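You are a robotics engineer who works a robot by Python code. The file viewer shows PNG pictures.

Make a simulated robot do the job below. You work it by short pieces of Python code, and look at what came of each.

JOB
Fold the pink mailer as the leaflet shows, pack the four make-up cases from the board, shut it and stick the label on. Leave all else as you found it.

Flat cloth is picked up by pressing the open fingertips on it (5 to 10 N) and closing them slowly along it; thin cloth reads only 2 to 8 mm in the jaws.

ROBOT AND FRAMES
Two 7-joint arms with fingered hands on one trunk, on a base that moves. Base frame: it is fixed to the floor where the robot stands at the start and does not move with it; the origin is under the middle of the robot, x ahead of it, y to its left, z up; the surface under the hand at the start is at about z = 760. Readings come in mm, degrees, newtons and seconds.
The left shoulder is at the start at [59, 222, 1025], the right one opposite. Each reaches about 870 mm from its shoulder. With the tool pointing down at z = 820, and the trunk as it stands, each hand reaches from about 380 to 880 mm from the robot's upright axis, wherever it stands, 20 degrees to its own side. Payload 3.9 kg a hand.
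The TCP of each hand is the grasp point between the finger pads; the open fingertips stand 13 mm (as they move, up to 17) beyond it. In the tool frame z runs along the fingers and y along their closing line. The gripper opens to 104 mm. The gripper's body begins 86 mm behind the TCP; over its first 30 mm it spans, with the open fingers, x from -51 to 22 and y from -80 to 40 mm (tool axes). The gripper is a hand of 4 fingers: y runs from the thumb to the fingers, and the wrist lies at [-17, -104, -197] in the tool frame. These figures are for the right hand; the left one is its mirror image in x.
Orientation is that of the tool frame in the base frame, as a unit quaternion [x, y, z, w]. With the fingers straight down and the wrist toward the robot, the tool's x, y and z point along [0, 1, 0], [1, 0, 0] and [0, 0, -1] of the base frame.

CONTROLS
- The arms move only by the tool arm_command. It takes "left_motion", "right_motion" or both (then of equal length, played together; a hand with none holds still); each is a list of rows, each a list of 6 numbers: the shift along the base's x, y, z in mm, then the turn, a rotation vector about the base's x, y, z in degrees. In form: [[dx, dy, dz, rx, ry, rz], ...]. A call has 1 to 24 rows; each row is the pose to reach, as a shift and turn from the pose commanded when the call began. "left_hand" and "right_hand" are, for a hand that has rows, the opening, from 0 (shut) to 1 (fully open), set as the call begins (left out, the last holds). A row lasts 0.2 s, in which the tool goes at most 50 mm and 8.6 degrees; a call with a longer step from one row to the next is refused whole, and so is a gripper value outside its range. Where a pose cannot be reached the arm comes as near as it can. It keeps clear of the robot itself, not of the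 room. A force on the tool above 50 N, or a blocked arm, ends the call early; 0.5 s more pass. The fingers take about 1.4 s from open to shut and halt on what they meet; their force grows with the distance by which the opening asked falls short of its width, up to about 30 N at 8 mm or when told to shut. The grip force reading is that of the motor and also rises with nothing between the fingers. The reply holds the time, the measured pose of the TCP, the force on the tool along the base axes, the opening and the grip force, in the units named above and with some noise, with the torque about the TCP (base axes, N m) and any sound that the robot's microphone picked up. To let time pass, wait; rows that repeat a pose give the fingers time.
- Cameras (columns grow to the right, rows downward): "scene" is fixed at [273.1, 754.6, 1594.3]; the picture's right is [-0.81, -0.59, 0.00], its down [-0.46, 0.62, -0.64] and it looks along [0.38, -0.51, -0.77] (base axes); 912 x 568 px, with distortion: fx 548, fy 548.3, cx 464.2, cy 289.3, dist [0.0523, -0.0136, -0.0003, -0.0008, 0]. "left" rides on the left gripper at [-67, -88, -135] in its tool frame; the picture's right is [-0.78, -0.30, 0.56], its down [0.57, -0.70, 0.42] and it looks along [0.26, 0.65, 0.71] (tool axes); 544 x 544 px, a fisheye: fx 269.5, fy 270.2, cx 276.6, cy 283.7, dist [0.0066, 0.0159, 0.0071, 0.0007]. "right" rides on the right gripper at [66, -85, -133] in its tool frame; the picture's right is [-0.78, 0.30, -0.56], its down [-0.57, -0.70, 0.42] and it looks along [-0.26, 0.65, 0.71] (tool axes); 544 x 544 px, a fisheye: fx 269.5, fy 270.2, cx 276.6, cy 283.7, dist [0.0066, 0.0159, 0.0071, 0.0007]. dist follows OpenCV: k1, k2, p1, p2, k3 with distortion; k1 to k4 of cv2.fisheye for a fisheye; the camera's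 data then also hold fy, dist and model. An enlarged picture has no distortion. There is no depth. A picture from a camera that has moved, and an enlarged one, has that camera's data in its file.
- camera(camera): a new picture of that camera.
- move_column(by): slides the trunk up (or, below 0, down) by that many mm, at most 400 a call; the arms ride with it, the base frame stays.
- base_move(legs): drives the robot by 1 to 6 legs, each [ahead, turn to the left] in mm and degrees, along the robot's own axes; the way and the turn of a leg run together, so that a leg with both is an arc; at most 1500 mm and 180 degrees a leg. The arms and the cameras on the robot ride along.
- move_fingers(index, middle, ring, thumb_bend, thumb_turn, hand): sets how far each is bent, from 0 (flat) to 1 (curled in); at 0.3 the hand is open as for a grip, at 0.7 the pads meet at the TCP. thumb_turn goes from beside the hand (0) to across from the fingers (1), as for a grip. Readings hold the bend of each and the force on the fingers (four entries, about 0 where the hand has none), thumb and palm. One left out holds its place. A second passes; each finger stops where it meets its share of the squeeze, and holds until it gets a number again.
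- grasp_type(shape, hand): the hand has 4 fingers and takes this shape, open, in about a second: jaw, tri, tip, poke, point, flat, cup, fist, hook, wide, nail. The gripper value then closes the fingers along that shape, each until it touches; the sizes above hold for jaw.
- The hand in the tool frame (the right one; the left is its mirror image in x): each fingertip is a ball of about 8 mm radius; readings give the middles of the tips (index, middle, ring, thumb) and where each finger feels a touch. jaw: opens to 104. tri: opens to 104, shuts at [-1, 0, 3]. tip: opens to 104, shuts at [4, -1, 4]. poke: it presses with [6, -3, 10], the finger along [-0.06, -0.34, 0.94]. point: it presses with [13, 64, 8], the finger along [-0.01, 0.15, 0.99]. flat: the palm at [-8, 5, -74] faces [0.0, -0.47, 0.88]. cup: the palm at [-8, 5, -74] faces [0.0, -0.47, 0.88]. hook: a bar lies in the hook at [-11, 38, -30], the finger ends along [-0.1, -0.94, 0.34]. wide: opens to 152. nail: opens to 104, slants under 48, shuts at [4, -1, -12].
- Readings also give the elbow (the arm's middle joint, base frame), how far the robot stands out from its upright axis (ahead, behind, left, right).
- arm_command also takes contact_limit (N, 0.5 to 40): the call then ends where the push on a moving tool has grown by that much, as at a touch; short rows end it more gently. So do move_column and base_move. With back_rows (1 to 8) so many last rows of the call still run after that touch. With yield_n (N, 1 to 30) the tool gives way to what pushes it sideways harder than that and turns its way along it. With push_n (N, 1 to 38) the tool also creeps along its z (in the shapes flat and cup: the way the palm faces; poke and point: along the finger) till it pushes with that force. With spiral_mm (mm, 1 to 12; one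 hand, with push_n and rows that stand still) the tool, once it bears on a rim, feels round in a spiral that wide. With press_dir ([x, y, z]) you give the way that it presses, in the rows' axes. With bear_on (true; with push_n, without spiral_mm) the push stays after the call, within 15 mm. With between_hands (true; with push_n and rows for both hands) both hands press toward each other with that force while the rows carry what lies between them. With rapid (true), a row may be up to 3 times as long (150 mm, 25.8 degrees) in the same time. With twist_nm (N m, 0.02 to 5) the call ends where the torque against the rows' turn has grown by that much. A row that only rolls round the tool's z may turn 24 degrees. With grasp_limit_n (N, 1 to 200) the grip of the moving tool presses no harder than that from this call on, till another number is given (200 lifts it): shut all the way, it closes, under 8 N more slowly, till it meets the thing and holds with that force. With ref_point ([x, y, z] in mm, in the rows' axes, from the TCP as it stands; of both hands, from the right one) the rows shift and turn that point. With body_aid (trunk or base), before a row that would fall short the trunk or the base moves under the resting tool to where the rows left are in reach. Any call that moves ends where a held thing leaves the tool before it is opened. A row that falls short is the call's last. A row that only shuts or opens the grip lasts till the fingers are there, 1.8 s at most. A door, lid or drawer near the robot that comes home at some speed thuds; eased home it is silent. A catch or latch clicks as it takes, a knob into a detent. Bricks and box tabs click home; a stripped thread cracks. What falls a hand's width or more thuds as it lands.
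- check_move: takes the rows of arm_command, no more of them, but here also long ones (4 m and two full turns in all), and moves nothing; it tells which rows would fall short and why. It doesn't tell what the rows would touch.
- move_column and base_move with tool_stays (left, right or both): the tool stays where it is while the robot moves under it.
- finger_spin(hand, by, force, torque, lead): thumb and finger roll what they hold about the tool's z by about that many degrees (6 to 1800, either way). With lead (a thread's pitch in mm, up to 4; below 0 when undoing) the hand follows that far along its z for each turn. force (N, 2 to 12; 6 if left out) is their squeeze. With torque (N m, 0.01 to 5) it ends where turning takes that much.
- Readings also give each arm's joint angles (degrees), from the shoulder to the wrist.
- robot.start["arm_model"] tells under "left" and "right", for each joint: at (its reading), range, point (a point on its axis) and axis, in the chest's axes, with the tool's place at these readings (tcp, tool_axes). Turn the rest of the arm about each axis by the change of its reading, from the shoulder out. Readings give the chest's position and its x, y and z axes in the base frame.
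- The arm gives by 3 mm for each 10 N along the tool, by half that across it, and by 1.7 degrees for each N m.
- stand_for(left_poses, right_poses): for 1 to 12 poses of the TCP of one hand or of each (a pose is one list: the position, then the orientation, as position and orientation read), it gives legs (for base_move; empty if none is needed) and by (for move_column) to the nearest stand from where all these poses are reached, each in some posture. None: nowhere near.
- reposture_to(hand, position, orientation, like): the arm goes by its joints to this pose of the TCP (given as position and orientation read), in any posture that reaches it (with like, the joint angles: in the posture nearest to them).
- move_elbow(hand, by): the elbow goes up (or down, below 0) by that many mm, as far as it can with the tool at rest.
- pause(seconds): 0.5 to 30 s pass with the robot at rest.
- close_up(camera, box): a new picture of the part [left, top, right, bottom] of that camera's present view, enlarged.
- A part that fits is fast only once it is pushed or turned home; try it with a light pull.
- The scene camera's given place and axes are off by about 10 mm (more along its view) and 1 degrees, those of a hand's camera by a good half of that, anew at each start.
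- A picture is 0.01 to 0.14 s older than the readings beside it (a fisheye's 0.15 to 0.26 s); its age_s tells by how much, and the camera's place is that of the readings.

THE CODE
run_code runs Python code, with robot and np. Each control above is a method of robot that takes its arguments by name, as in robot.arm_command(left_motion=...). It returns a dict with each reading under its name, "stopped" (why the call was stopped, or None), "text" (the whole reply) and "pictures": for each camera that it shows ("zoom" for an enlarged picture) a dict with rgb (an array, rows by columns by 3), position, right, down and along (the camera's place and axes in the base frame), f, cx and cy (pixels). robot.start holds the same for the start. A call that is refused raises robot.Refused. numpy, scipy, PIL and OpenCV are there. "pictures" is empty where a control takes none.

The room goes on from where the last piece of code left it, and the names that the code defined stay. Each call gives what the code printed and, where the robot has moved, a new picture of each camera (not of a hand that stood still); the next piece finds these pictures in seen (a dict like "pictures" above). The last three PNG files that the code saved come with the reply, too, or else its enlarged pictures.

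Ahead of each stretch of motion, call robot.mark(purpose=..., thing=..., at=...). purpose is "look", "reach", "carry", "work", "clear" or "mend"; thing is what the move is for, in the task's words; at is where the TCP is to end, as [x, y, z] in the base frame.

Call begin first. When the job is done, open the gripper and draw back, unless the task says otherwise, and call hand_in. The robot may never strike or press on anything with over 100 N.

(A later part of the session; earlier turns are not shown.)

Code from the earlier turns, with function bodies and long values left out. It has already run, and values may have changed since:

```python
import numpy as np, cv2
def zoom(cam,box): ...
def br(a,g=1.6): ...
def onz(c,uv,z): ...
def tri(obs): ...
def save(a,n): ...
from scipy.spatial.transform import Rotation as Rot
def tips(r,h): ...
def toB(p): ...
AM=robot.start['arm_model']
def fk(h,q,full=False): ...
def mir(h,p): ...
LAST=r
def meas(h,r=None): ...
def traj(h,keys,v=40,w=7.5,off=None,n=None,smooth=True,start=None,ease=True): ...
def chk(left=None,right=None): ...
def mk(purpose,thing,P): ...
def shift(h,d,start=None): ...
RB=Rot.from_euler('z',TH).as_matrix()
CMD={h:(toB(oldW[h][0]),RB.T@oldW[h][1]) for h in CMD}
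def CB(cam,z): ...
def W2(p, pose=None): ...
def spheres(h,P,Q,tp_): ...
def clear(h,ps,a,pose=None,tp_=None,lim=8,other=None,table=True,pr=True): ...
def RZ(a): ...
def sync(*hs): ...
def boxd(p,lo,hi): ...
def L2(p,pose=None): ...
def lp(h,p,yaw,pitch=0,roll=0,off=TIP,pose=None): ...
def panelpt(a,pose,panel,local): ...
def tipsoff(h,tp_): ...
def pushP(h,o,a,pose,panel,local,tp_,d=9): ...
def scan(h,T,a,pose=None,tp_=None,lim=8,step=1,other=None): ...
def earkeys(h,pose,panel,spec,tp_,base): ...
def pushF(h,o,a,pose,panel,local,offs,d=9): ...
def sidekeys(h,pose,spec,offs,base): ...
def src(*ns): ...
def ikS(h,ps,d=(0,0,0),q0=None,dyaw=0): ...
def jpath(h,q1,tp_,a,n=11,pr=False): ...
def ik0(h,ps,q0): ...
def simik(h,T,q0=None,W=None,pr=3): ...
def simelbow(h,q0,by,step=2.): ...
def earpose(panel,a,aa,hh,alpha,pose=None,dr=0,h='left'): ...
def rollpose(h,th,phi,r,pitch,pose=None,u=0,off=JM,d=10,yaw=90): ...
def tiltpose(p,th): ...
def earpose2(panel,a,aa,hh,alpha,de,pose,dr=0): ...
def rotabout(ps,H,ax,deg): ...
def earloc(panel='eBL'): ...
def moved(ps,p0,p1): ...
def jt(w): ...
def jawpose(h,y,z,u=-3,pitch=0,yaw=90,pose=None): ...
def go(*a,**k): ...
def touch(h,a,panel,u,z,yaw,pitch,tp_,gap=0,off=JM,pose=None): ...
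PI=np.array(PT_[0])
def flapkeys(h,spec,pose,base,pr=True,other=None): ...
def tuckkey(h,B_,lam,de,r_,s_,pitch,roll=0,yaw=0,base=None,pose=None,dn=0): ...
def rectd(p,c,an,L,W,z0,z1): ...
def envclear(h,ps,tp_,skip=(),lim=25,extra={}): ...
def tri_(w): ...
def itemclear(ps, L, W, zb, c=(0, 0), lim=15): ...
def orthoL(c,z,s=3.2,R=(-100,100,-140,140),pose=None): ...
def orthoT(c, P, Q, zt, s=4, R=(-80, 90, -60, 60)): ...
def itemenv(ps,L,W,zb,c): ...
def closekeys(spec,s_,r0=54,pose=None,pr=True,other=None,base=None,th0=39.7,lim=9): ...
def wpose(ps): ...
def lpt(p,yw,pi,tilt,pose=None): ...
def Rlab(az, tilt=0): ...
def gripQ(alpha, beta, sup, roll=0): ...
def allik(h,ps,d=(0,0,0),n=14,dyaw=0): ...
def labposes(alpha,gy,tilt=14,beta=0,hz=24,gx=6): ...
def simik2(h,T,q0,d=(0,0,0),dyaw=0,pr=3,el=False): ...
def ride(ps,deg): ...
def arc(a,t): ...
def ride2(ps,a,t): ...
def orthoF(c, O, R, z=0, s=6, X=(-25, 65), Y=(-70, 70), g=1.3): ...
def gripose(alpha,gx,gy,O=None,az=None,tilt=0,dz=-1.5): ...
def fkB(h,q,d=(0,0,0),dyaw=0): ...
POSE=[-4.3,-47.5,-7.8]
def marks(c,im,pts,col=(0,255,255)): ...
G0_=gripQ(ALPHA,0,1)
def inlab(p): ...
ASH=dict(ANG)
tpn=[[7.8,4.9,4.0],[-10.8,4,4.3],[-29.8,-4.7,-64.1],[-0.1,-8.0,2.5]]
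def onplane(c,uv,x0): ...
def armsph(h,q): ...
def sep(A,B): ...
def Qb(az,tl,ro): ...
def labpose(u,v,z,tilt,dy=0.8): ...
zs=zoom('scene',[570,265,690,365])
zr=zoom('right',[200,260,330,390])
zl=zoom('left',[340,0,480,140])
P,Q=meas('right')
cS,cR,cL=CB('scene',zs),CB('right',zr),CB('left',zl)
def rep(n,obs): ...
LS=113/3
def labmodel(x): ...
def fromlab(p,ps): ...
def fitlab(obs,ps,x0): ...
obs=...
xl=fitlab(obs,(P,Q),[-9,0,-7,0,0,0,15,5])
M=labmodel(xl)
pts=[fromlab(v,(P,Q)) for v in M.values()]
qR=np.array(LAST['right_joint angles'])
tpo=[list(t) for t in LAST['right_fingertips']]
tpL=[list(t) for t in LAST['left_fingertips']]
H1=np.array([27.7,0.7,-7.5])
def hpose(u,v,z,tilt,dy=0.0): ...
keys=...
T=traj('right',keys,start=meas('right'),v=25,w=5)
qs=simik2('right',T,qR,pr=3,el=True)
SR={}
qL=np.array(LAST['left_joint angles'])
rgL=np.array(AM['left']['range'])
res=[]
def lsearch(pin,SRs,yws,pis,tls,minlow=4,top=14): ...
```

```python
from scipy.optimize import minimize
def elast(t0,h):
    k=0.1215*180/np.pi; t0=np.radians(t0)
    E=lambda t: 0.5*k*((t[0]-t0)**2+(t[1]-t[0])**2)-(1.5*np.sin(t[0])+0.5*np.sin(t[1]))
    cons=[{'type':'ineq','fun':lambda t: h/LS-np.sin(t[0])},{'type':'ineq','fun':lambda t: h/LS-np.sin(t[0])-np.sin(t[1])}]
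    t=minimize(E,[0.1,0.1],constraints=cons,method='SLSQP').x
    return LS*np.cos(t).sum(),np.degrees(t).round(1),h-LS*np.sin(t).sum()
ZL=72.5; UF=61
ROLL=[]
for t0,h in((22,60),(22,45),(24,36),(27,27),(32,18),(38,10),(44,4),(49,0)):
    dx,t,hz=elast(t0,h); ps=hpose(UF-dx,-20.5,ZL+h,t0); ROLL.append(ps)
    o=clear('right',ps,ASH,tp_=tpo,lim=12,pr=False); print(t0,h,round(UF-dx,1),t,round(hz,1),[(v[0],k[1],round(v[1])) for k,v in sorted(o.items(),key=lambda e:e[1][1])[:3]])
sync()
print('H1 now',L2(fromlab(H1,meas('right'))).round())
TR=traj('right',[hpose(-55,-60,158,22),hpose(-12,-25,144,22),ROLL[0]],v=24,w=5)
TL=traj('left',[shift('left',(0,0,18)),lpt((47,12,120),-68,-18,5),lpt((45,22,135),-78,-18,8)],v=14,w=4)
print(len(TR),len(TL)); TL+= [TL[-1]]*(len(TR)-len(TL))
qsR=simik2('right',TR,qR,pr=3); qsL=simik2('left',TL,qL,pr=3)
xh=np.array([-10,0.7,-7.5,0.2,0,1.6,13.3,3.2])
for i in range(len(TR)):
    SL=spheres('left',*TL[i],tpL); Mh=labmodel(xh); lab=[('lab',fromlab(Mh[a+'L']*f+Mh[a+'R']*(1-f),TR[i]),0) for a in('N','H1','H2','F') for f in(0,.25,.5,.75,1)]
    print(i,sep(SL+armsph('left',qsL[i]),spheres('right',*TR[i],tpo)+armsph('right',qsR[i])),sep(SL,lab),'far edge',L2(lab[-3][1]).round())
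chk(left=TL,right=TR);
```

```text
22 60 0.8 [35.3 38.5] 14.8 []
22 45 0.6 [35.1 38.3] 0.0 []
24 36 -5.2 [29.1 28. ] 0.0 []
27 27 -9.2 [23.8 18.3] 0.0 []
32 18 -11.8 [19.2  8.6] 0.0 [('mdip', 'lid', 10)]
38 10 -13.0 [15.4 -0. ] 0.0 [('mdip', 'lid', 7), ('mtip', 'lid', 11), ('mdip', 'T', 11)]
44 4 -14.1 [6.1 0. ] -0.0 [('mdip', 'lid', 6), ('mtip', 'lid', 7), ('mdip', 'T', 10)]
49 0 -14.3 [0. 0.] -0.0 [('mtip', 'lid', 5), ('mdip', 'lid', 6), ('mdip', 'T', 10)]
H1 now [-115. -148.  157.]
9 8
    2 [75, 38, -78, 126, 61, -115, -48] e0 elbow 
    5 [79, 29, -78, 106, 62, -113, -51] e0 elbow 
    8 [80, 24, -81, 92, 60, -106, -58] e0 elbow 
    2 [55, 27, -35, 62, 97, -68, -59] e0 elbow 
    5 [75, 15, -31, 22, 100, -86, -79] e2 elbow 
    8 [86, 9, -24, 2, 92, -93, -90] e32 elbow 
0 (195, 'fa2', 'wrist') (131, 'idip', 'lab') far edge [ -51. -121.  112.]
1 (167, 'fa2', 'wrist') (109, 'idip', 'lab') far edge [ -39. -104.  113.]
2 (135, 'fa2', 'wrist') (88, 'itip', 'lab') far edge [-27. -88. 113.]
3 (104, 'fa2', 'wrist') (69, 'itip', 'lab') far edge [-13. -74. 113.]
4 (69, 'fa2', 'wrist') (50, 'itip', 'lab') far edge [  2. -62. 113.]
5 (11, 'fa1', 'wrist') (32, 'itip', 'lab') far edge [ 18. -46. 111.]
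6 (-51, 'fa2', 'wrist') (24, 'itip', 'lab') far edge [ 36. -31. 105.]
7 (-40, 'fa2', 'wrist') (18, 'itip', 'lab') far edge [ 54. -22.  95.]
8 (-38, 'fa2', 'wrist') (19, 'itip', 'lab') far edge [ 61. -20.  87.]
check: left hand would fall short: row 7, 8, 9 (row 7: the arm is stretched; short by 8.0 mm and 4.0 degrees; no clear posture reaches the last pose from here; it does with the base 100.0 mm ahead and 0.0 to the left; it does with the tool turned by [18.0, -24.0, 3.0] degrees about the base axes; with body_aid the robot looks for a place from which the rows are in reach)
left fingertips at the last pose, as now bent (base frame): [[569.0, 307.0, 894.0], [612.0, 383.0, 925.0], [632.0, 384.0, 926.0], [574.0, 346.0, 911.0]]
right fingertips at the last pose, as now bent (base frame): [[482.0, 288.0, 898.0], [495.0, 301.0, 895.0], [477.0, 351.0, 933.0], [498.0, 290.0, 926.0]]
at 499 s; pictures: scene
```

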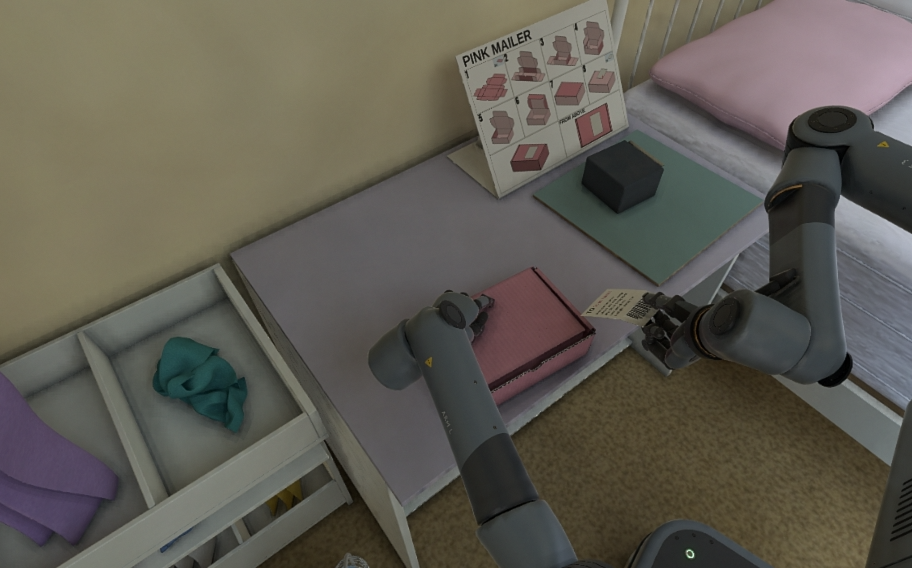

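```python
qsRoll=simik2('right',ROLL,qsR[-1],pr=0)
SRoll=[spheres('right',*p,tpo)+armsph('right',q) for p,q in zip(ROLL,qsRoll)]
ps=hpose(-14.4,-20.5,68,56); S56=spheres('right',*ps,tpo)+armsph('right',simik2('right',[ps],qsRoll[-1],pr=0)[-1])
print('hover'); lsearch((44,5,125),[SRoll[0],SRoll[3],SRoll[5]],(-66,-60,-54,-48),(-24,-18,-12),(-10,0,10),minlow=-10,top=6)
print('far'); lsearch((41,-20.5,76),[SRoll[5],SRoll[7]],(-72,-66,-60,-54,-48),(-21,-18,-14),(-10,0,10),minlow=-2,top=8)
print('mid'); lsearch((11,-20.5,76),[SRoll[7],S56],(-78,-72,-66,-60,-54),(-21,-18,-14),(-10,0,10,20),minlow=-2,top=10)
```

```text
hover
([(50, 'idip', 'mtip'), (51, 'fa4', 'wrist'), (52, 'idip', 'th7')], -66, -24, 0, (-6, 'th7'), 0, 43)
([(47, 'idip', 'mtip'), (48, 'fa4', 'wrist'), (44, 'palm', 'ring')], -66, -18, -10, (-4, 'th7'), 0, 50)
([(48, 'idip', 'mtip'), (44, 'cam', 'wrist'), (43, 'cam', 'wrist')], -60, -24, 0, (-6, 'th7'), 0, 50)
([(45, 'fa4', 'wrist'), (41, 'fa4', 'wrist'), (37, 'cam', 'wrist')], -66, -18, 0, (1, 'th7'), 0, 43)
([(42, 'fa3', 'wrist'), (36, 'fa3', 'wrist'), (44, 'fa4', 'wrist')], -66, -24, 10, (-3, 'rdip'), 0, 37)
([(43, 'ipp', 'rdip'), (40, 'cam', 'wrist'), (35, 'wrist', 'wrist')], -60, -18, -10, (-5, 'th7'), 0, 55)
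far
([(32, 'fa4', 'wrist'), (34, 'ipip', 'th8')], -72, -21, 0, (-2, 'th7'), 0, 40)
([(38, 'ipip', 'th10'), (31, 'ipip', 'th8')], -66, -21, 0, (-2, 'th7'), 0, 46)
([(36, 'fa4', 'wrist'), (30, 'ipip', 'th8')], -66, -18, 0, (1, 'th7'), 0, 47)
([(29, 'fa4', 'wrist'), (36, 'ipip', 'th8')], -66, -21, 10, (1, 'mdip'), 0, 41)
([(26, 'fa4', 'wrist'), (34, 'ipip', 'th7')], -72, -18, 0, (1, 'th7'), 0, 41)
([(34, 'ipip', 'th10'), (26, 'imcp', 'th4')], -60, -21, 0, (-2, 'th7'), 0, 50)
([(32, 'fa4', 'wrist'), (25, 'imcp', 'th4')], -72, -14, -10, (2, 'th7'), 0, 47)
([(25, 'cam', 'ring'), (30, 'cam', 'ring')], -60, -21, 10, (3, 'mdip'), 0, 47)
mid
([(11, 'fa4', 'wrist'), (11, 'idip', 'th10')], -72, -18, 20, (0, 'rdip'), 0, 23)
([(15, 'idip', 'th10'), (10, 'idip', 'th10')], -78, -21, 10, (-2, 'rdip'), 1, 19)
([(14, 'fa4', 'wrist'), (10, 'idip', 'th10')], -78, -18, 10, (2, 'mdip'), 0, 23)
([(14, 'idip', 'th10'), (9, 'idip', 'th10')], -72, -21, 10, (0, 'mdip'), 0, 36)
([(15, 'idip', 'th10'), (9, 'idip', 'th10')], -66, -21, 20, (-1, 'rdip'), 0, 36)
([(14, 'idip', 'th10'), (9, 'idip', 'th10')], -66, -18, 20, (3, 'rdip'), 0, 35)
([(11, 'cam', 'wrist'), (9, 'idip', 'th10')], -66, -14, 20, (8, 'rdip'), 0, 33)
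([(13, 'idip', 'th10'), (8, 'idip', 'th10')], -78, -21, 0, (-2, 'th7'), 0, 35)
([(13, 'idip', 'th10'), (8, 'idip', 'th10')], -72, -18, 10, (4, 'mdip'), 0, 36)
([(13, 'idip', 'th10'), (8, 'idip', 'th10')], -72, -14, 10, (8, 'mdip'), 0, 35)
at 499 s; pictures: none, as the robot has not moved
```

```python
sync()
TL=traj('left',[shift('left',(0,0,18)),lpt((47,10,118),-61,-19,0),lpt((45,14,130),-63,-19,0)],v=14,w=4)
TL+= [TL[-1]]*(len(TR)-len(TL))
qsL=simik2('left',TL,qL,pr=9); ok=True
for i in range(len(TR)):
    SL=spheres('left',*TL[i],tpL); Mh=labmodel(xh); lab=[('lab',fromlab((Mh[a+'L']*f+Mh[a+'R']*(1-f))*g+(1-g)*(Mh[b+'L']*f+Mh[b+'R']*(1-f)),TR[i]),0) for a,b in(('N','H1'),('H1','H2'),('H2','F')) for f in(0,.25,.5,.75,1) for g in(0,.5,1)]
    s1=sep(SL+armsph('left',qsL[i]),spheres('right',*TR[i],tpo)+armsph('right',qsR[i])); s2=sep(SL,lab); print(i,s1,s2); ok&=s1[0]>20 and s2[0]>8
r=chk(left=TL,right=TR); ok&='fall short' not in r['text']; print(ok)
if ok:
    mk('mend','label: bring it back over the lid after it came away on the fingertip',TR[-1][0])
    r=go(left=TL,right=TR)
    print('err',(meas('right')[0]-TR[-1][0]).round(1),(meas('left')[0]-TL[-1][0]).round(1))
    zs=zoom('scene',[450,255,590,375]); zr=zoom('right',[150,230,380,460]); zl=zoom('left',[220,150,420,350])
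    save(br(zs['rgb']),'s.png'); save(br(zr['rgb']),'r.png'); save(zl['rgb'],'l.png')
```

```text
8 [55, 29, -33, 65, 98, -70, -60] e0 elbow 
0 (195, 'fa2', 'wrist') (131, 'idip', 'lab')
1 (168, 'fa2', 'wrist') (109, 'idip', 'lab')
2 (145, 'fa2', 'wrist') (88, 'idp', 'lab')
3 (122, 'fa3', 'wrist') (68, 'itip', 'lab')
4 (100, 'fa3', 'wrist') (50, 'itip', 'lab')
5 (83, 'fa3', 'wrist') (31, 'itip', 'lab')
6 (70, 'fa3', 'wrist') (19, 'itip', 'lab')
7 (57, 'fa4', 'wrist') (15, 'itip', 'lab')
8 (53, 'fa4', 'wrist') (15, 'itip', 'lab')
check: every row is in reach
left fingertips at the last pose, as now bent (base frame): [[567.0, 300.0, 889.0], [583.0, 385.0, 920.0], [602.0, 391.0, 924.0], [558.0, 339.0, 904.0]]
right fingertips at the last pose, as now bent (base frame): [[482.0, 288.0, 898.0], [495.0, 301.0, 895.0], [477.0, 351.0, 933.0], [498.0, 290.0, 926.0]]
True
left tcpB [ 36.2  21.4 106.2] idx [ 43.7 -39.8 126. ] F [-0.3 -0.5 -0.4] w 95.7 ff [0.0, 0.0, 0.1, 0.1, 0.0, 0.1] q [55, 29, -34, 66, 98, -70, -59]
right tcpB [-30.7 -64.2 150. ] idx [-37.4 -72.2 136. ] F [ 0.  -0.5  0.4] w 14.7 ff [0.3, 0.1, 0.0, 0.0, 0.0, 0.0] q [93, 26, -94, 94, 73, -96, -53]
t 501.6 stopped None chest [-91.5, 331.0, 1132.4] ["left joints allow a turn about the tool's z of: [20.0, -30.0]", "right joints allow a turn about the tool's z of: [210.0, -20.0]"]
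err [ 0.7 -0.2 -0.9] [ 1.4  0.7 -3.7]
at 502 s; pictures: scene, right, left, s.png, r.png, l.png
```

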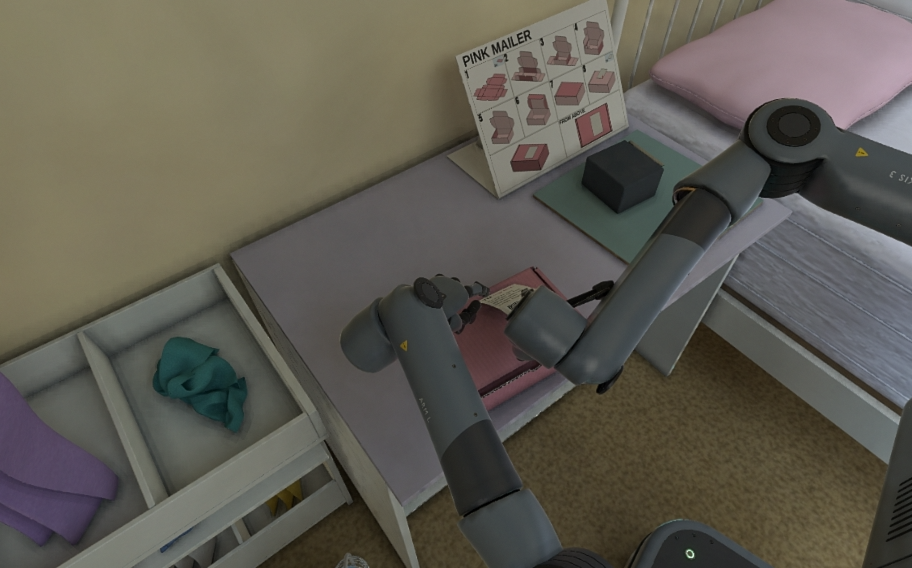

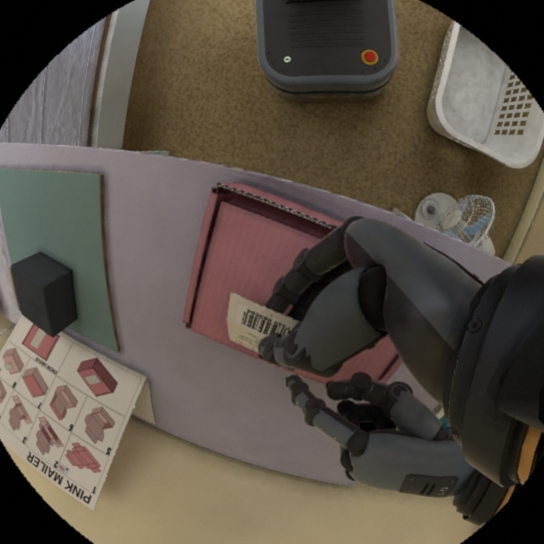

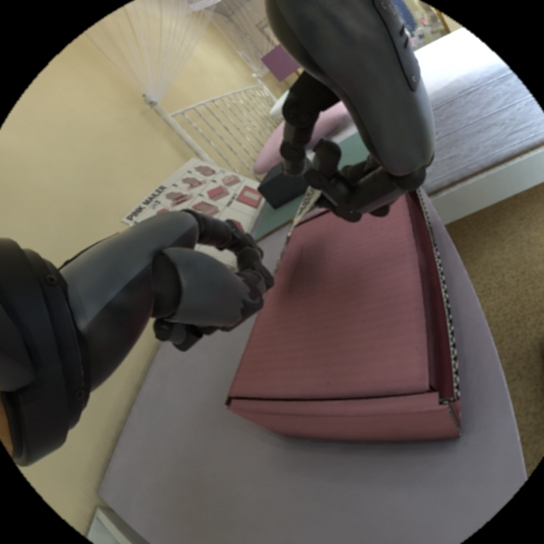

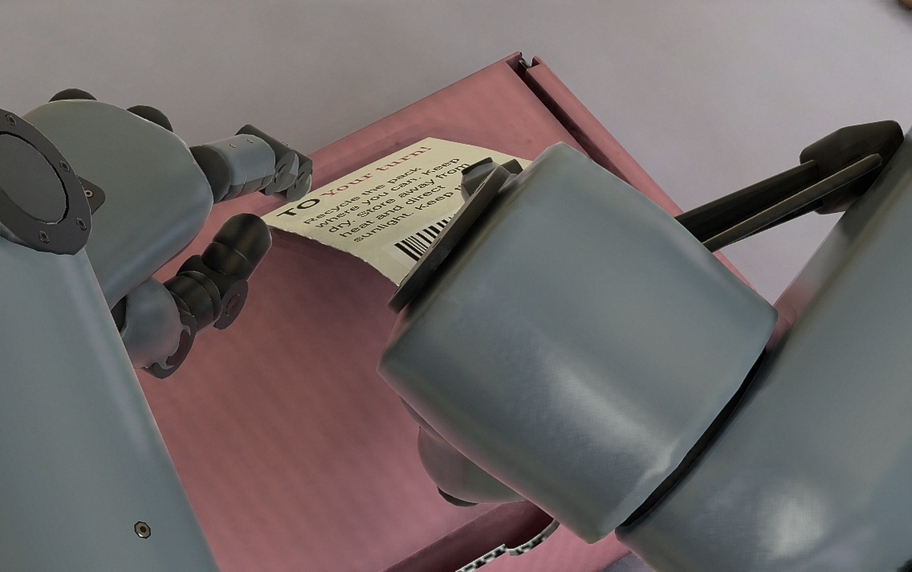

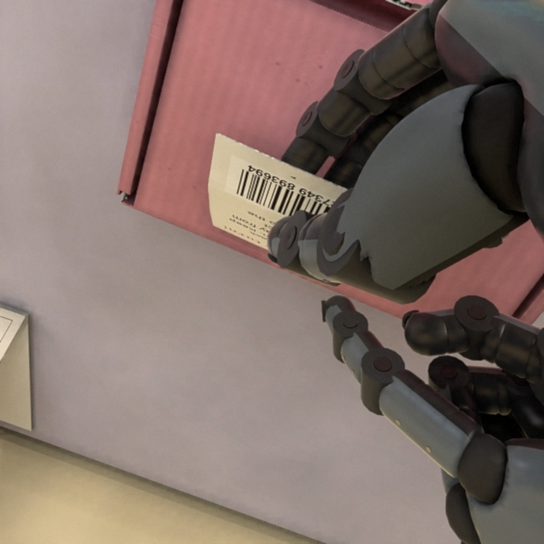

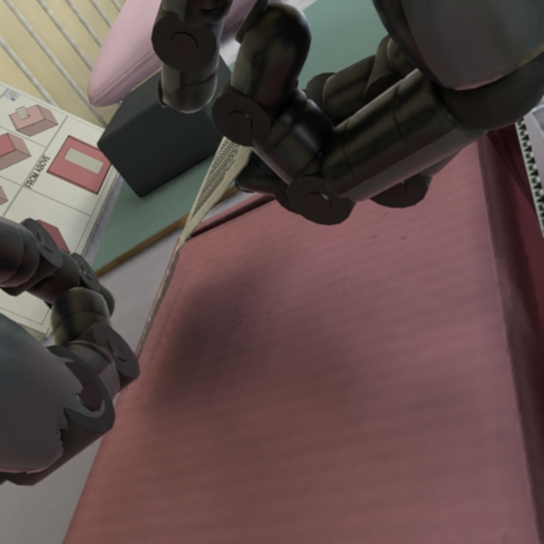

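```python
P,Q=meas('right'); cS,cR=CB('scene',zs),CB('right',zr)
obs=[(cS,'FL',(261,217),'s'),(cS,'FR',(428,138),'s'),(cS,'H1L',(378,268),'s'),(cR,'NR',(216,133),'r'),(cR,'H1R',(208,185),'r'),(cR,'FR',(213,226),'r')]
xl=fitlab(obs,(P,Q),[-11,0,-4,0,0,1,13,3]); M=labmodel(xl)
print({k:L2(fromlab(v,(P,Q))).round(1).tolist() for k,v in M.items()})
Mh=labmodel(xh); print({k:L2(fromlab(v,(P,Q))).round(1).tolist() for k,v in Mh.items() if k[0]=='F'})
for z in(85,88,91): print(z,L2(onz(cS,(261,217),z)).round(1),L2(onz(cS,(428,138),z)).round(1),'right cam FR',L2(onz(cR,(213,226),z)).round(1))
print('lid corner',L2(onz(cS,(508,63),74)).round(1),L2(onz(cR,(133,205),74)).round(1),L2(tri([(cS,(508,63)),(cR,(133,205))])[0]).round(1))
save(orthoL(cS,88,s=4,R=(-20,100,-130,60)),'s.png')
save(orthoL(cR,74,s=3.2,R=(-100,100,-140,60)),'r.png')
```

```text
[-5.4 -1.9 -7.9  1.8  0.6  2.3 11.5  0.  -6.  -5.6 -0.8] rms 0.96
{'NL': [-30.0, 14.7, 145.5], 'NR': [-28.7, -61.2, 141.8], 'H1L': [4.7, 16.0, 130.9], 'H1R': [6.0, -59.9, 127.2], 'H2L': [35.8, 17.6, 109.7], 'H2R': [37.1, -58.3, 106.0], 'FL': [66.8, 19.2, 88.5], 'FR': [68.2, -56.7, 84.8]}
{'FL': [61.7, 18.6, 87.2], 'FR': [61.4, -57.4, 85.1]}
85 [64.5 10.3 85. ] [ 62.6 -60.8  85. ] right cam FR [ 66.7 -57.6  85. ]
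88 [62.6 11.6 88. ] [ 60.7 -59.2  88. ] right cam FR [ 64.  -57.2  88. ]
91 [60.7 12.9 91. ] [ 58.8 -57.6  91. ] right cam FR [ 61.2 -56.8  91. ]
lid corner [  83.3 -113.3   74. ] [  85.2 -108.8   74. ] [  74.7 -105.3   86.1]
at 502 s; pictures: s.png, r.png
```

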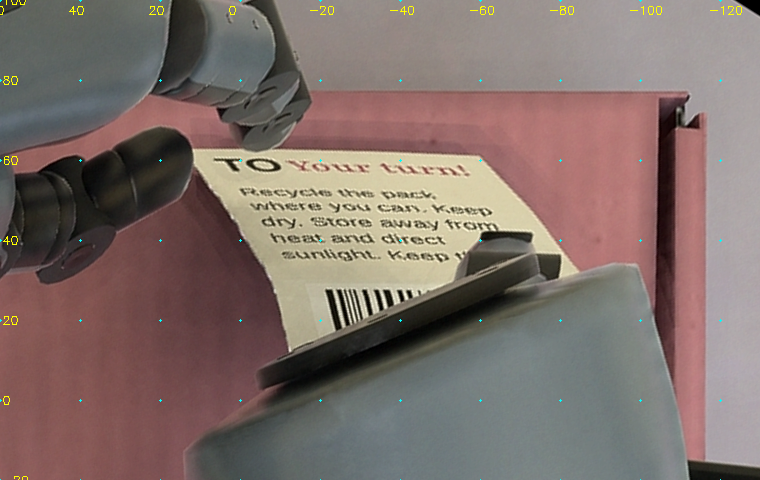

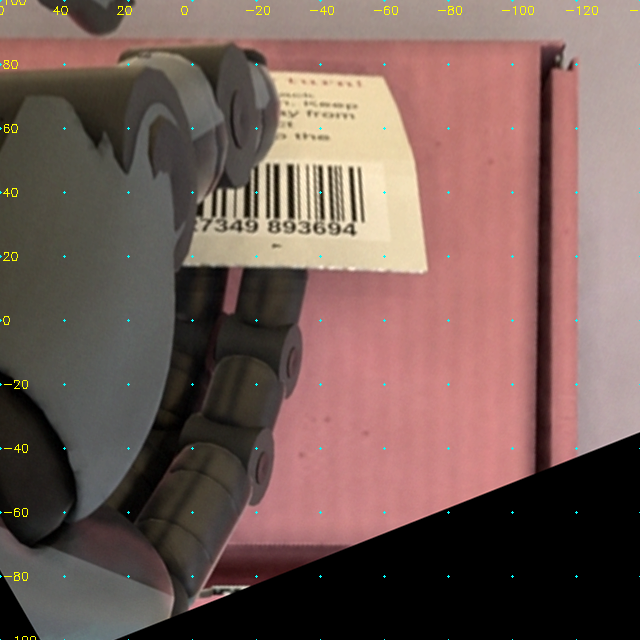

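```python
def hpose(u,v,z,tilt,dy=0.0,roll=-1.2):
    R=Rlab(POSE[2]+dy,tilt)@Rot.from_euler('x',roll,degrees=True).as_matrix(); Qh=R@G0_; return (W2((u,v,z))-R@H1-Qh@np.array([0,0,3.]),Qh)
VC=-19.0; UF=60
ROLL=[hpose(UF-elast(t0,h)[0],VC,ZL+h,t0) for t0,h in((22,45),(24,36),(27,27),(32,18),(38,10),(44,4),(49,0))]
sync('left'); qR=np.array(LAST['right_joint angles']); qL=np.array(LAST['left_joint angles'])
TR=traj('right',ROLL,v=7,w=3)
TL=traj('left',[lpt((43,-5,122),-64,-18,1),lpt((41,-19,104),-65,-18,2)],n=len(TR))
qsL=simik2('left',TL,qL,pr=99); qsR=simik2('right',TR,qR,pr=4); ok=True
S=[sep(spheres('left',*TL[i],tpL)+armsph('left',qsL[i]),spheres('right',*TR[i],tpo)+armsph('right',qsR[i])) for i in range(len(TR))]; print(len(TR),min(S)); ok&=min(S)[0]>15
print([L2(TL[i][0]+TL[i][1]@mir('left',PI)).round().tolist() for i in range(len(TR))])
r=chk(left=TL,right=TR); ok&='fall short' not in r['text']; print(ok)
if ok:
    mk('carry','label onto the lid',TR[-1][0])
    r=go(left=TL,right=TR,contact_limit=2.5)
    print('err',(meas('right')[0]-TR[-1][0]).round(1),(meas('left')[0]-TL[-1][0]).round(1),LAST.get('right_touch'))
    zs=zoom('scene',[450,255,590,375]); zr=zoom('right',[150,230,380,460]); zl=zoom('left',[220,170,400,350])
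    save(br(zs['rgb']),'s.png'); save(br(zr['rgb']),'r.png'); save(br(zl['rgb']),'l.png')
```

```text
13 [55, 26, -36, 65, 97, -69, -58] e0 elbow 
    3 [92, 24, -94, 92, 74, -95, -53] e0 elbow 
    7 [89, 24, -91, 88, 80, -94, -60] e0 elbow 
    11 [87, 24, -87, 81, 88, -94, -70] e0 elbow 
    13 [87, 23, -86, 77, 90, -95, -74] e0 elbow 
14 (19, 'cam', 'wrist')
[[46.0, 13.0, 126.0], [45.0, 9.0, 125.0], [45.0, 5.0, 125.0], [44.0, 2.0, 124.0], [44.0, -1.0, 123.0], [43.0, -4.0, 122.0], [43.0, -6.0, 122.0], [42.0, -9.0, 120.0], [42.0, -11.0, 118.0], [42.0, -13.0, 115.0], [42.0, -15.0, 112.0], [41.0, -17.0, 109.0], [41.0, -18.0, 106.0], [41.0, -19.0, 104.0]]
check: every row is in reach
left fingertips at the last pose, as now bent (base frame): [[549.0, 270.0, 867.0], [570.0, 355.0, 899.0], [589.0, 360.0, 902.0], [543.0, 310.0, 883.0]]
right fingertips at the last pose, as now bent (base frame): [[473.0, 293.0, 852.0], [484.0, 307.0, 845.0], [485.0, 350.0, 895.0], [499.0, 291.0, 870.0]]
True
left tcpB [ 27.4 -11.2  85.9] idx [ 33.6 -72.8 104.5] F [-0.4 -0.4  0.3] w 95.7 ff [0.0, 0.0, 0.0, 0.0, 0.1, 0.0] q [55, 26, -36, 64, 96, -70, -58]
right tcpB [-36.1 -61.1  98.5] idx [-48.4 -68.7  87.7] F [ 0.2 -0.9 -0.2] w 13.0 ff [0.0, 0.1, 0.1, 0.1, 0.1, 0.0] q [86, 22, -86, 77, 90, -95, -74]
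t 505.4 stopped None chest [-92.0, 330.3, 1136.0] ["left joints allow a turn about the tool's z of: [20.0, 0.0]", "right joints allow a turn about the tool's z of: [210.0, 0.0]"]
err [ 0.1  0.7 -1.9] [-0.3 -0.3  0.4] None
at 505 s; pictures: scene, right, left, s.png, r.png, l.png
```

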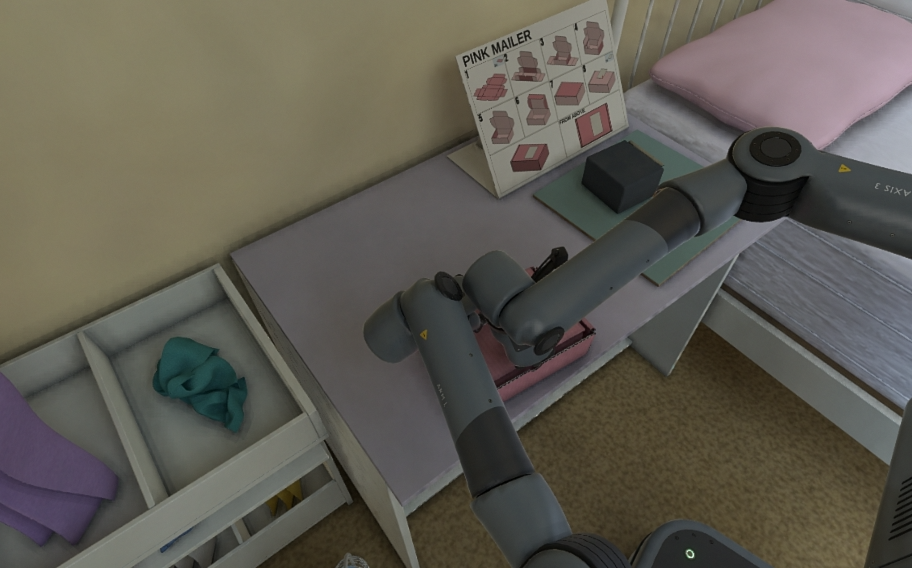

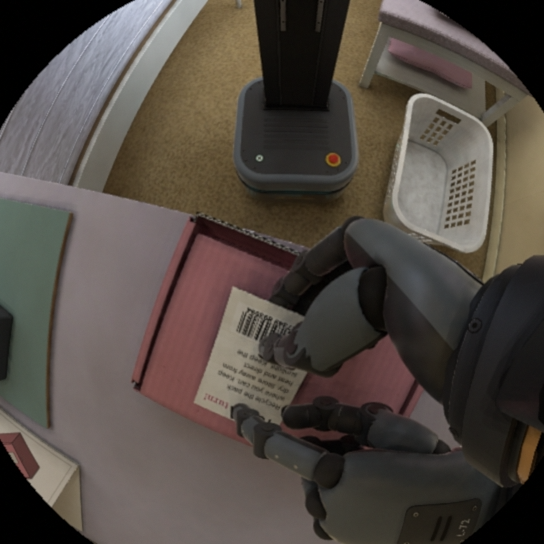

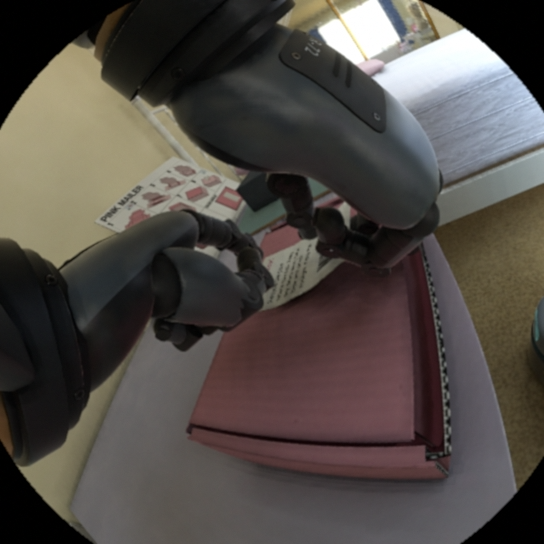

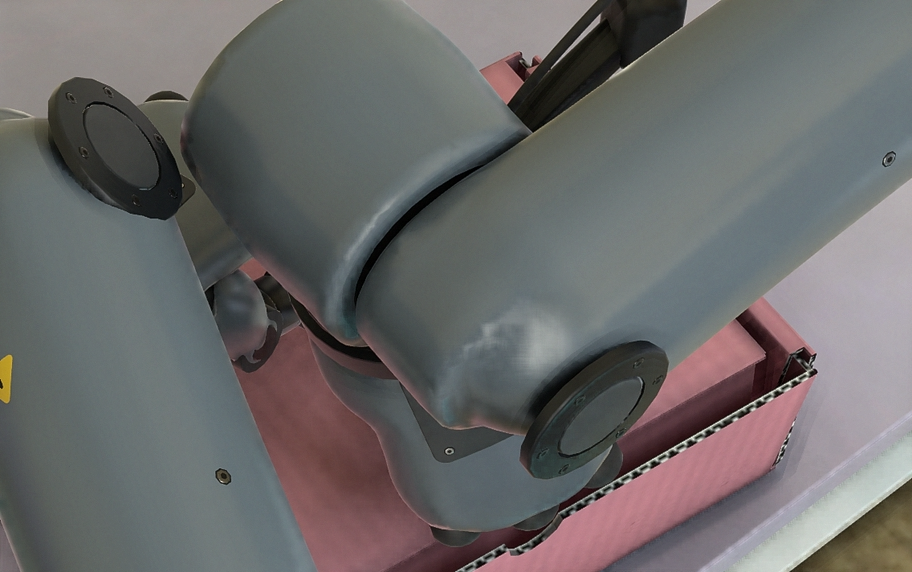

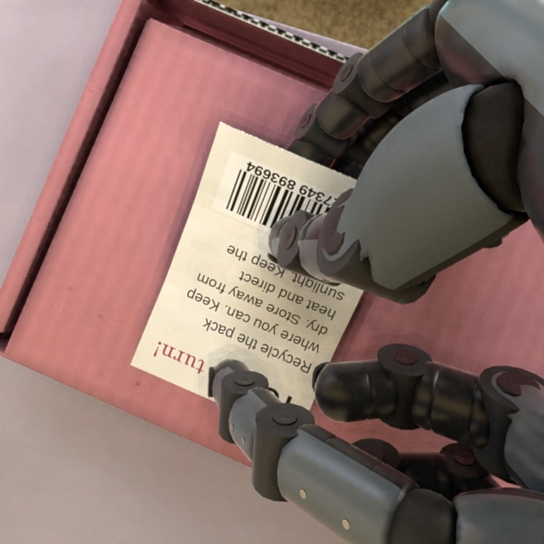

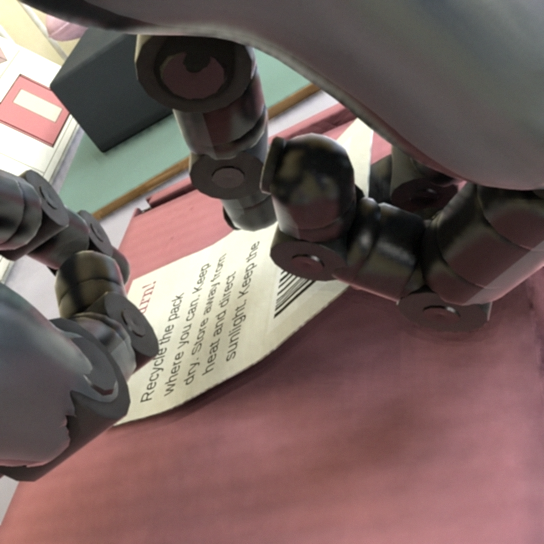

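```python
P,Q=meas('right'); cR,cL=CB('right',zr),CB('left',zl)
save(orthoL(cR,73,s=3.6,R=(-90,100,-135,70)),'r.png')
save(orthoL(cL,73,s=3.6,R=(-90,100,-135,70)),'l.png')
print('FR',L2(onz(cR,(131,365),73)).round(1),'lid corner',L2(onz(cR,(3,355),74)).round(1))
p,e=tri([(cR,(219,122)),(cL,(366,122))]); print('NR',L2(p).round(1),e)
print([L2(t).round(1) for t in toB(tips(LAST,'right'))],LAST['right_fingertips'],LAST['right_bend'])
```

```text
FR [ 68.  -56.6  73. ] lid corner [  85.3 -107.9   74. ]
NR [-40.6 -58.1  92.7] [1.3018842466887626, 1.3018842466887721]
[array([-40.8, -27. ,  87.7]), array([-35.6,  -9.8,  82.6]), array([-50.5,  30.5, 132.3]), array([-15.3, -18.7, 107.1])] [[8.0, 15.7, 4.1], [-10.6, 14.8, 4.5], [-30.1, -7.3, -54.3], [0.1, -16.4, 3.2]] [0.64, 0.64, 0.95, 0.65, 1.0]
at 505 s; pictures: r.png, l.png
```

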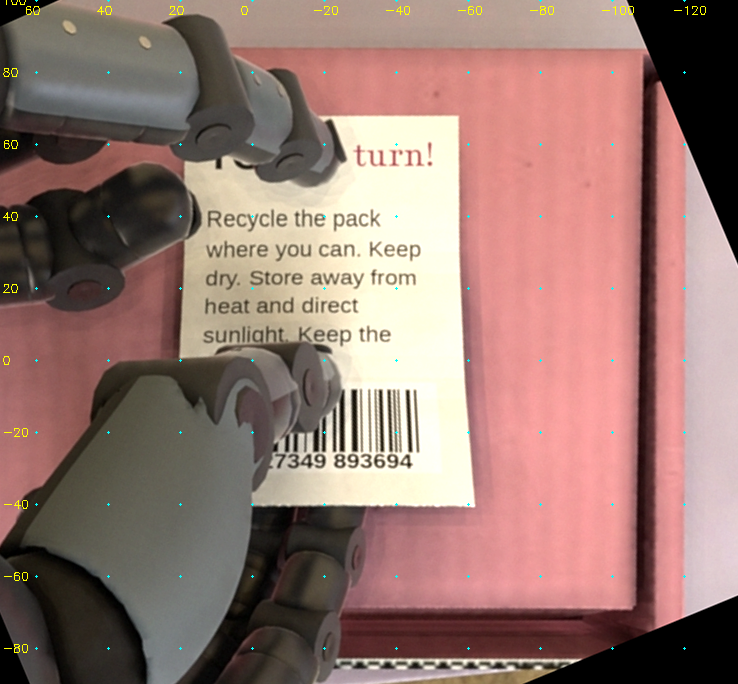

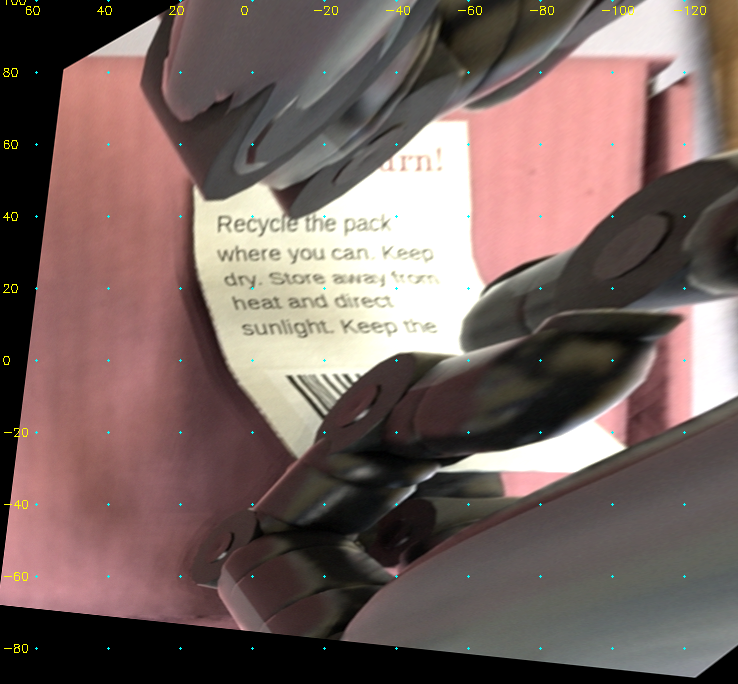

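```python
qL=np.array(LAST['left_joint angles']); qR=np.array(LAST['right_joint angles'])
TL=traj('left',[lpt((45,-19.5,92),-65,-18,2),lpt((45,-19.5,85),-65,-18,2)],n=3)
q=simik2('left',TL,qL,pr=9)[-1]; s=sep(spheres('left',*TL[-1],tpL)+armsph('left',q),spheres('right',*meas('right'),tpo)+armsph('right',qR)); print(s)
if s[0]>10:
    mk('work','press the label down on the lid',TL[-1][0]-[0,0,8])
    r=go(left=TL)
    if not r['stopped']:
        r=go(left=[CMD['left']]*7,push_n=9,press_dir=[0,0,-1],bear_on=True)
    print(L2(toB(tips(LAST,'left'))[0]).round(1),LAST.get('left_touch'),LAST.get('right_touch'))
    zr=zoom('right',[150,230,380,460]); zl=zoom('left',[220,170,400,350]); cR,cL=CB('right',zr),CB('left',zl)
    save(orthoL(cR,72,s=3.6,R=(-90,100,-135,70)),'s.png'); save(br(zl['rgb']),'l.png')
```

```text
2 [55, 24, -36, 60, 96, -69, -62] e0 elbow 
(28, 'wrist', 'wrist')
left tcpB [ 31.5 -11.   67. ] idx [ 37.7 -72.7  85.6] F [0.5 0.8 0.8] w 95.7 ff [0.0, 0.1, 0.0, 0.1, 0.1, 0.0] q [56, 23, -36, 60, 96, -69, -62]
right tcpB [-35.8 -60.8  99. ] idx [-48.1 -68.4  88.2] F [-0.3  0.8 -0.7] w 13.0 ff [0.0, 0.0, 0.0, 0.0, 0.0, 0.1] q [86, 22, -86, 77, 90, -95, -74]
t 506.4 stopped None chest [-92.0, 330.3, 1136.0] ["left joints allow a turn about the tool's z of: [20.0, -10.0]"]
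left tcpB [ 30.9 -11.7  55.7] idx [ 37.  -74.   76.6] F [0.2 3.8 8.2] w 0.1 ff [8.1, 0.0, 0.0, 0.0, 0.0, 0.1] q [55, 22, -36, 58, 97, -69, -64]
right tcpB [-35.6 -60.7  99.4] idx [-47.9 -68.4  88.6] F [-1.   0.2  1. ] w 13.0 ff [0.0, 0.0, 0.0, 0.1, 0.0, 0.0] q [86, 22, -86, 77, 90, -95, -74]
t 508.0 stopped None chest [-92.2, 331.4, 1136.9] ["left joints allow a turn about the tool's z of: [20.0, -20.0]"]
[ 44.5 -20.6  76.6] [[-12.7, 63.5, 4.0], None, None, None] None
at 508 s; pictures: scene, left, s.png, l.png
```

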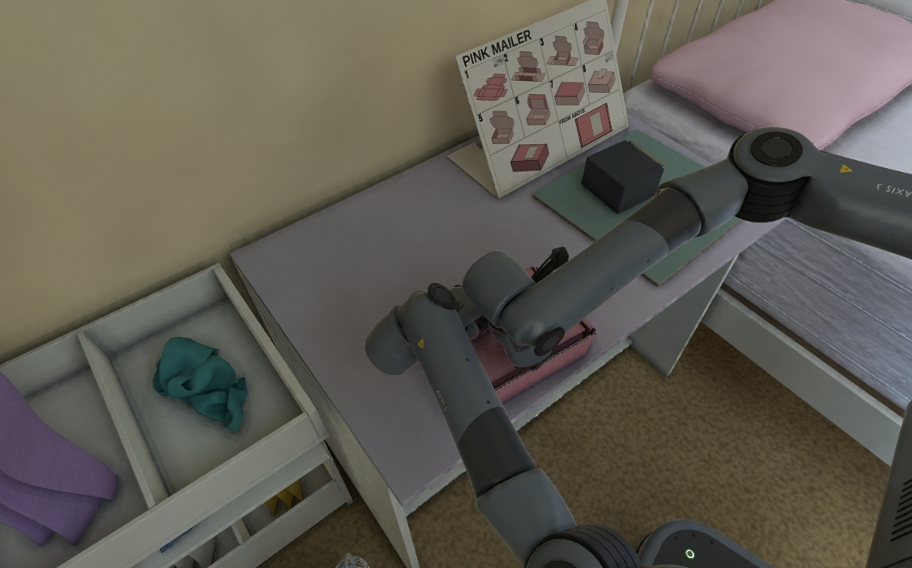

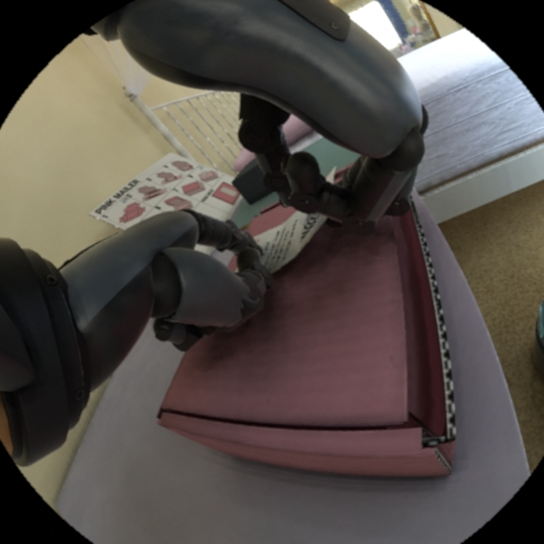

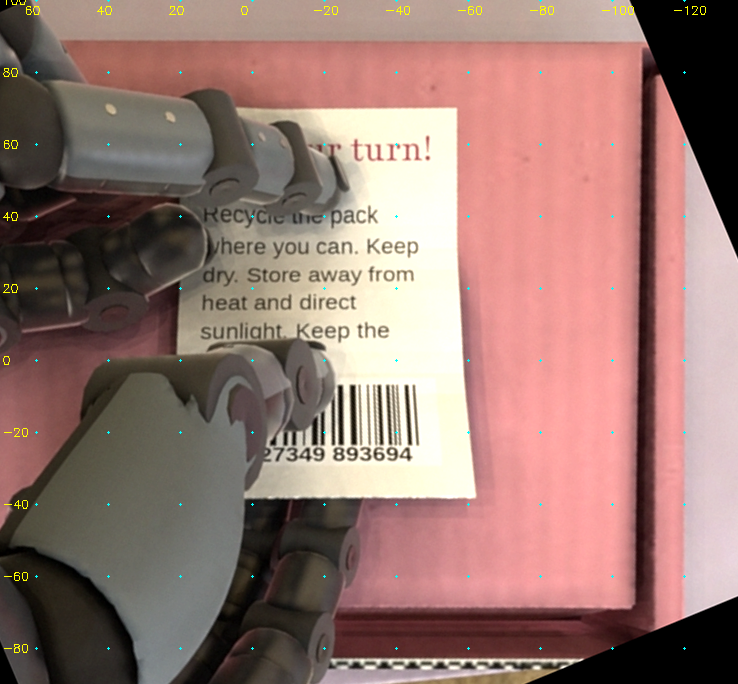

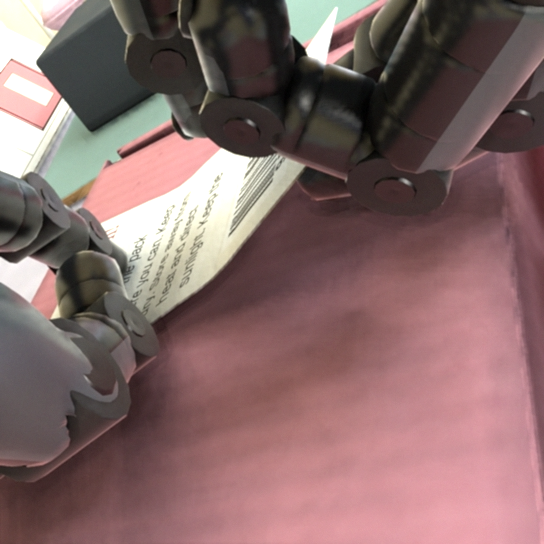

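```python
d=RZ(POSE[2])@np.array([-1.,0,0])
TR=traj('right',[shift('right',d*15+[0,0,2]),shift('right',d*34+[0,0,10])],v=5)
simik2('right',TR,np.array(LAST['right_joint angles']),pr=99); scan('right',TR,ASH,tp_=tpo,lim=6)
mk('clear','label',TR[-1][0])
r=go(right=TR,contact_limit=2.5)
print(L2(toB(tips(LAST,'left'))[0]).round(1),LAST.get('left_touch'),LAST.get('right_touch'))
zr=zoom('right',[150,230,380,460]); zl=zoom('left',[220,170,400,350]); cR,cL=CB('right',zr),CB('left',zl)
save(orthoL(cR,72,s=3.6,R=(-90,100,-135,70)),'s.png'); save(br(zl['rgb']),'l.png')
```

```text
8 [87, 24, -85, 85, 91, -96, -68] e0 elbow 
0 mtip-lid:5 mdip-lid:6
1 mtip-lid:6
left tcpB [ 29.8 -11.9  57.2] idx [ 35.6 -72.2  77.8] F [-0.  -0.6  9. ] w 0.1 ff [9.6, 0.0, 0.0, 0.0, 0.0, 0.1] q [55, 22, -35, 58, 97, -69, -64]
right tcpB [-70.4 -56.7 110.1] idx [-82.7 -64.4  99.3] F [-1.   1.3  0.6] w 13.0 ff [0.0, 0.0, 0.1, 0.1, 0.1, 0.0] q [86, 24, -84, 84, 90, -96, -68]
t 510.4 stopped None chest [-92.6, 331.0, 1136.8] ["right joints allow a turn about the tool's z of: [160.0, -10.0]"]
[ 42.9 -19.   77.8] [[-12.2, 62.3, 5.1], None, None, None] None
at 510 s; pictures: scene, right, s.png, l.png
```

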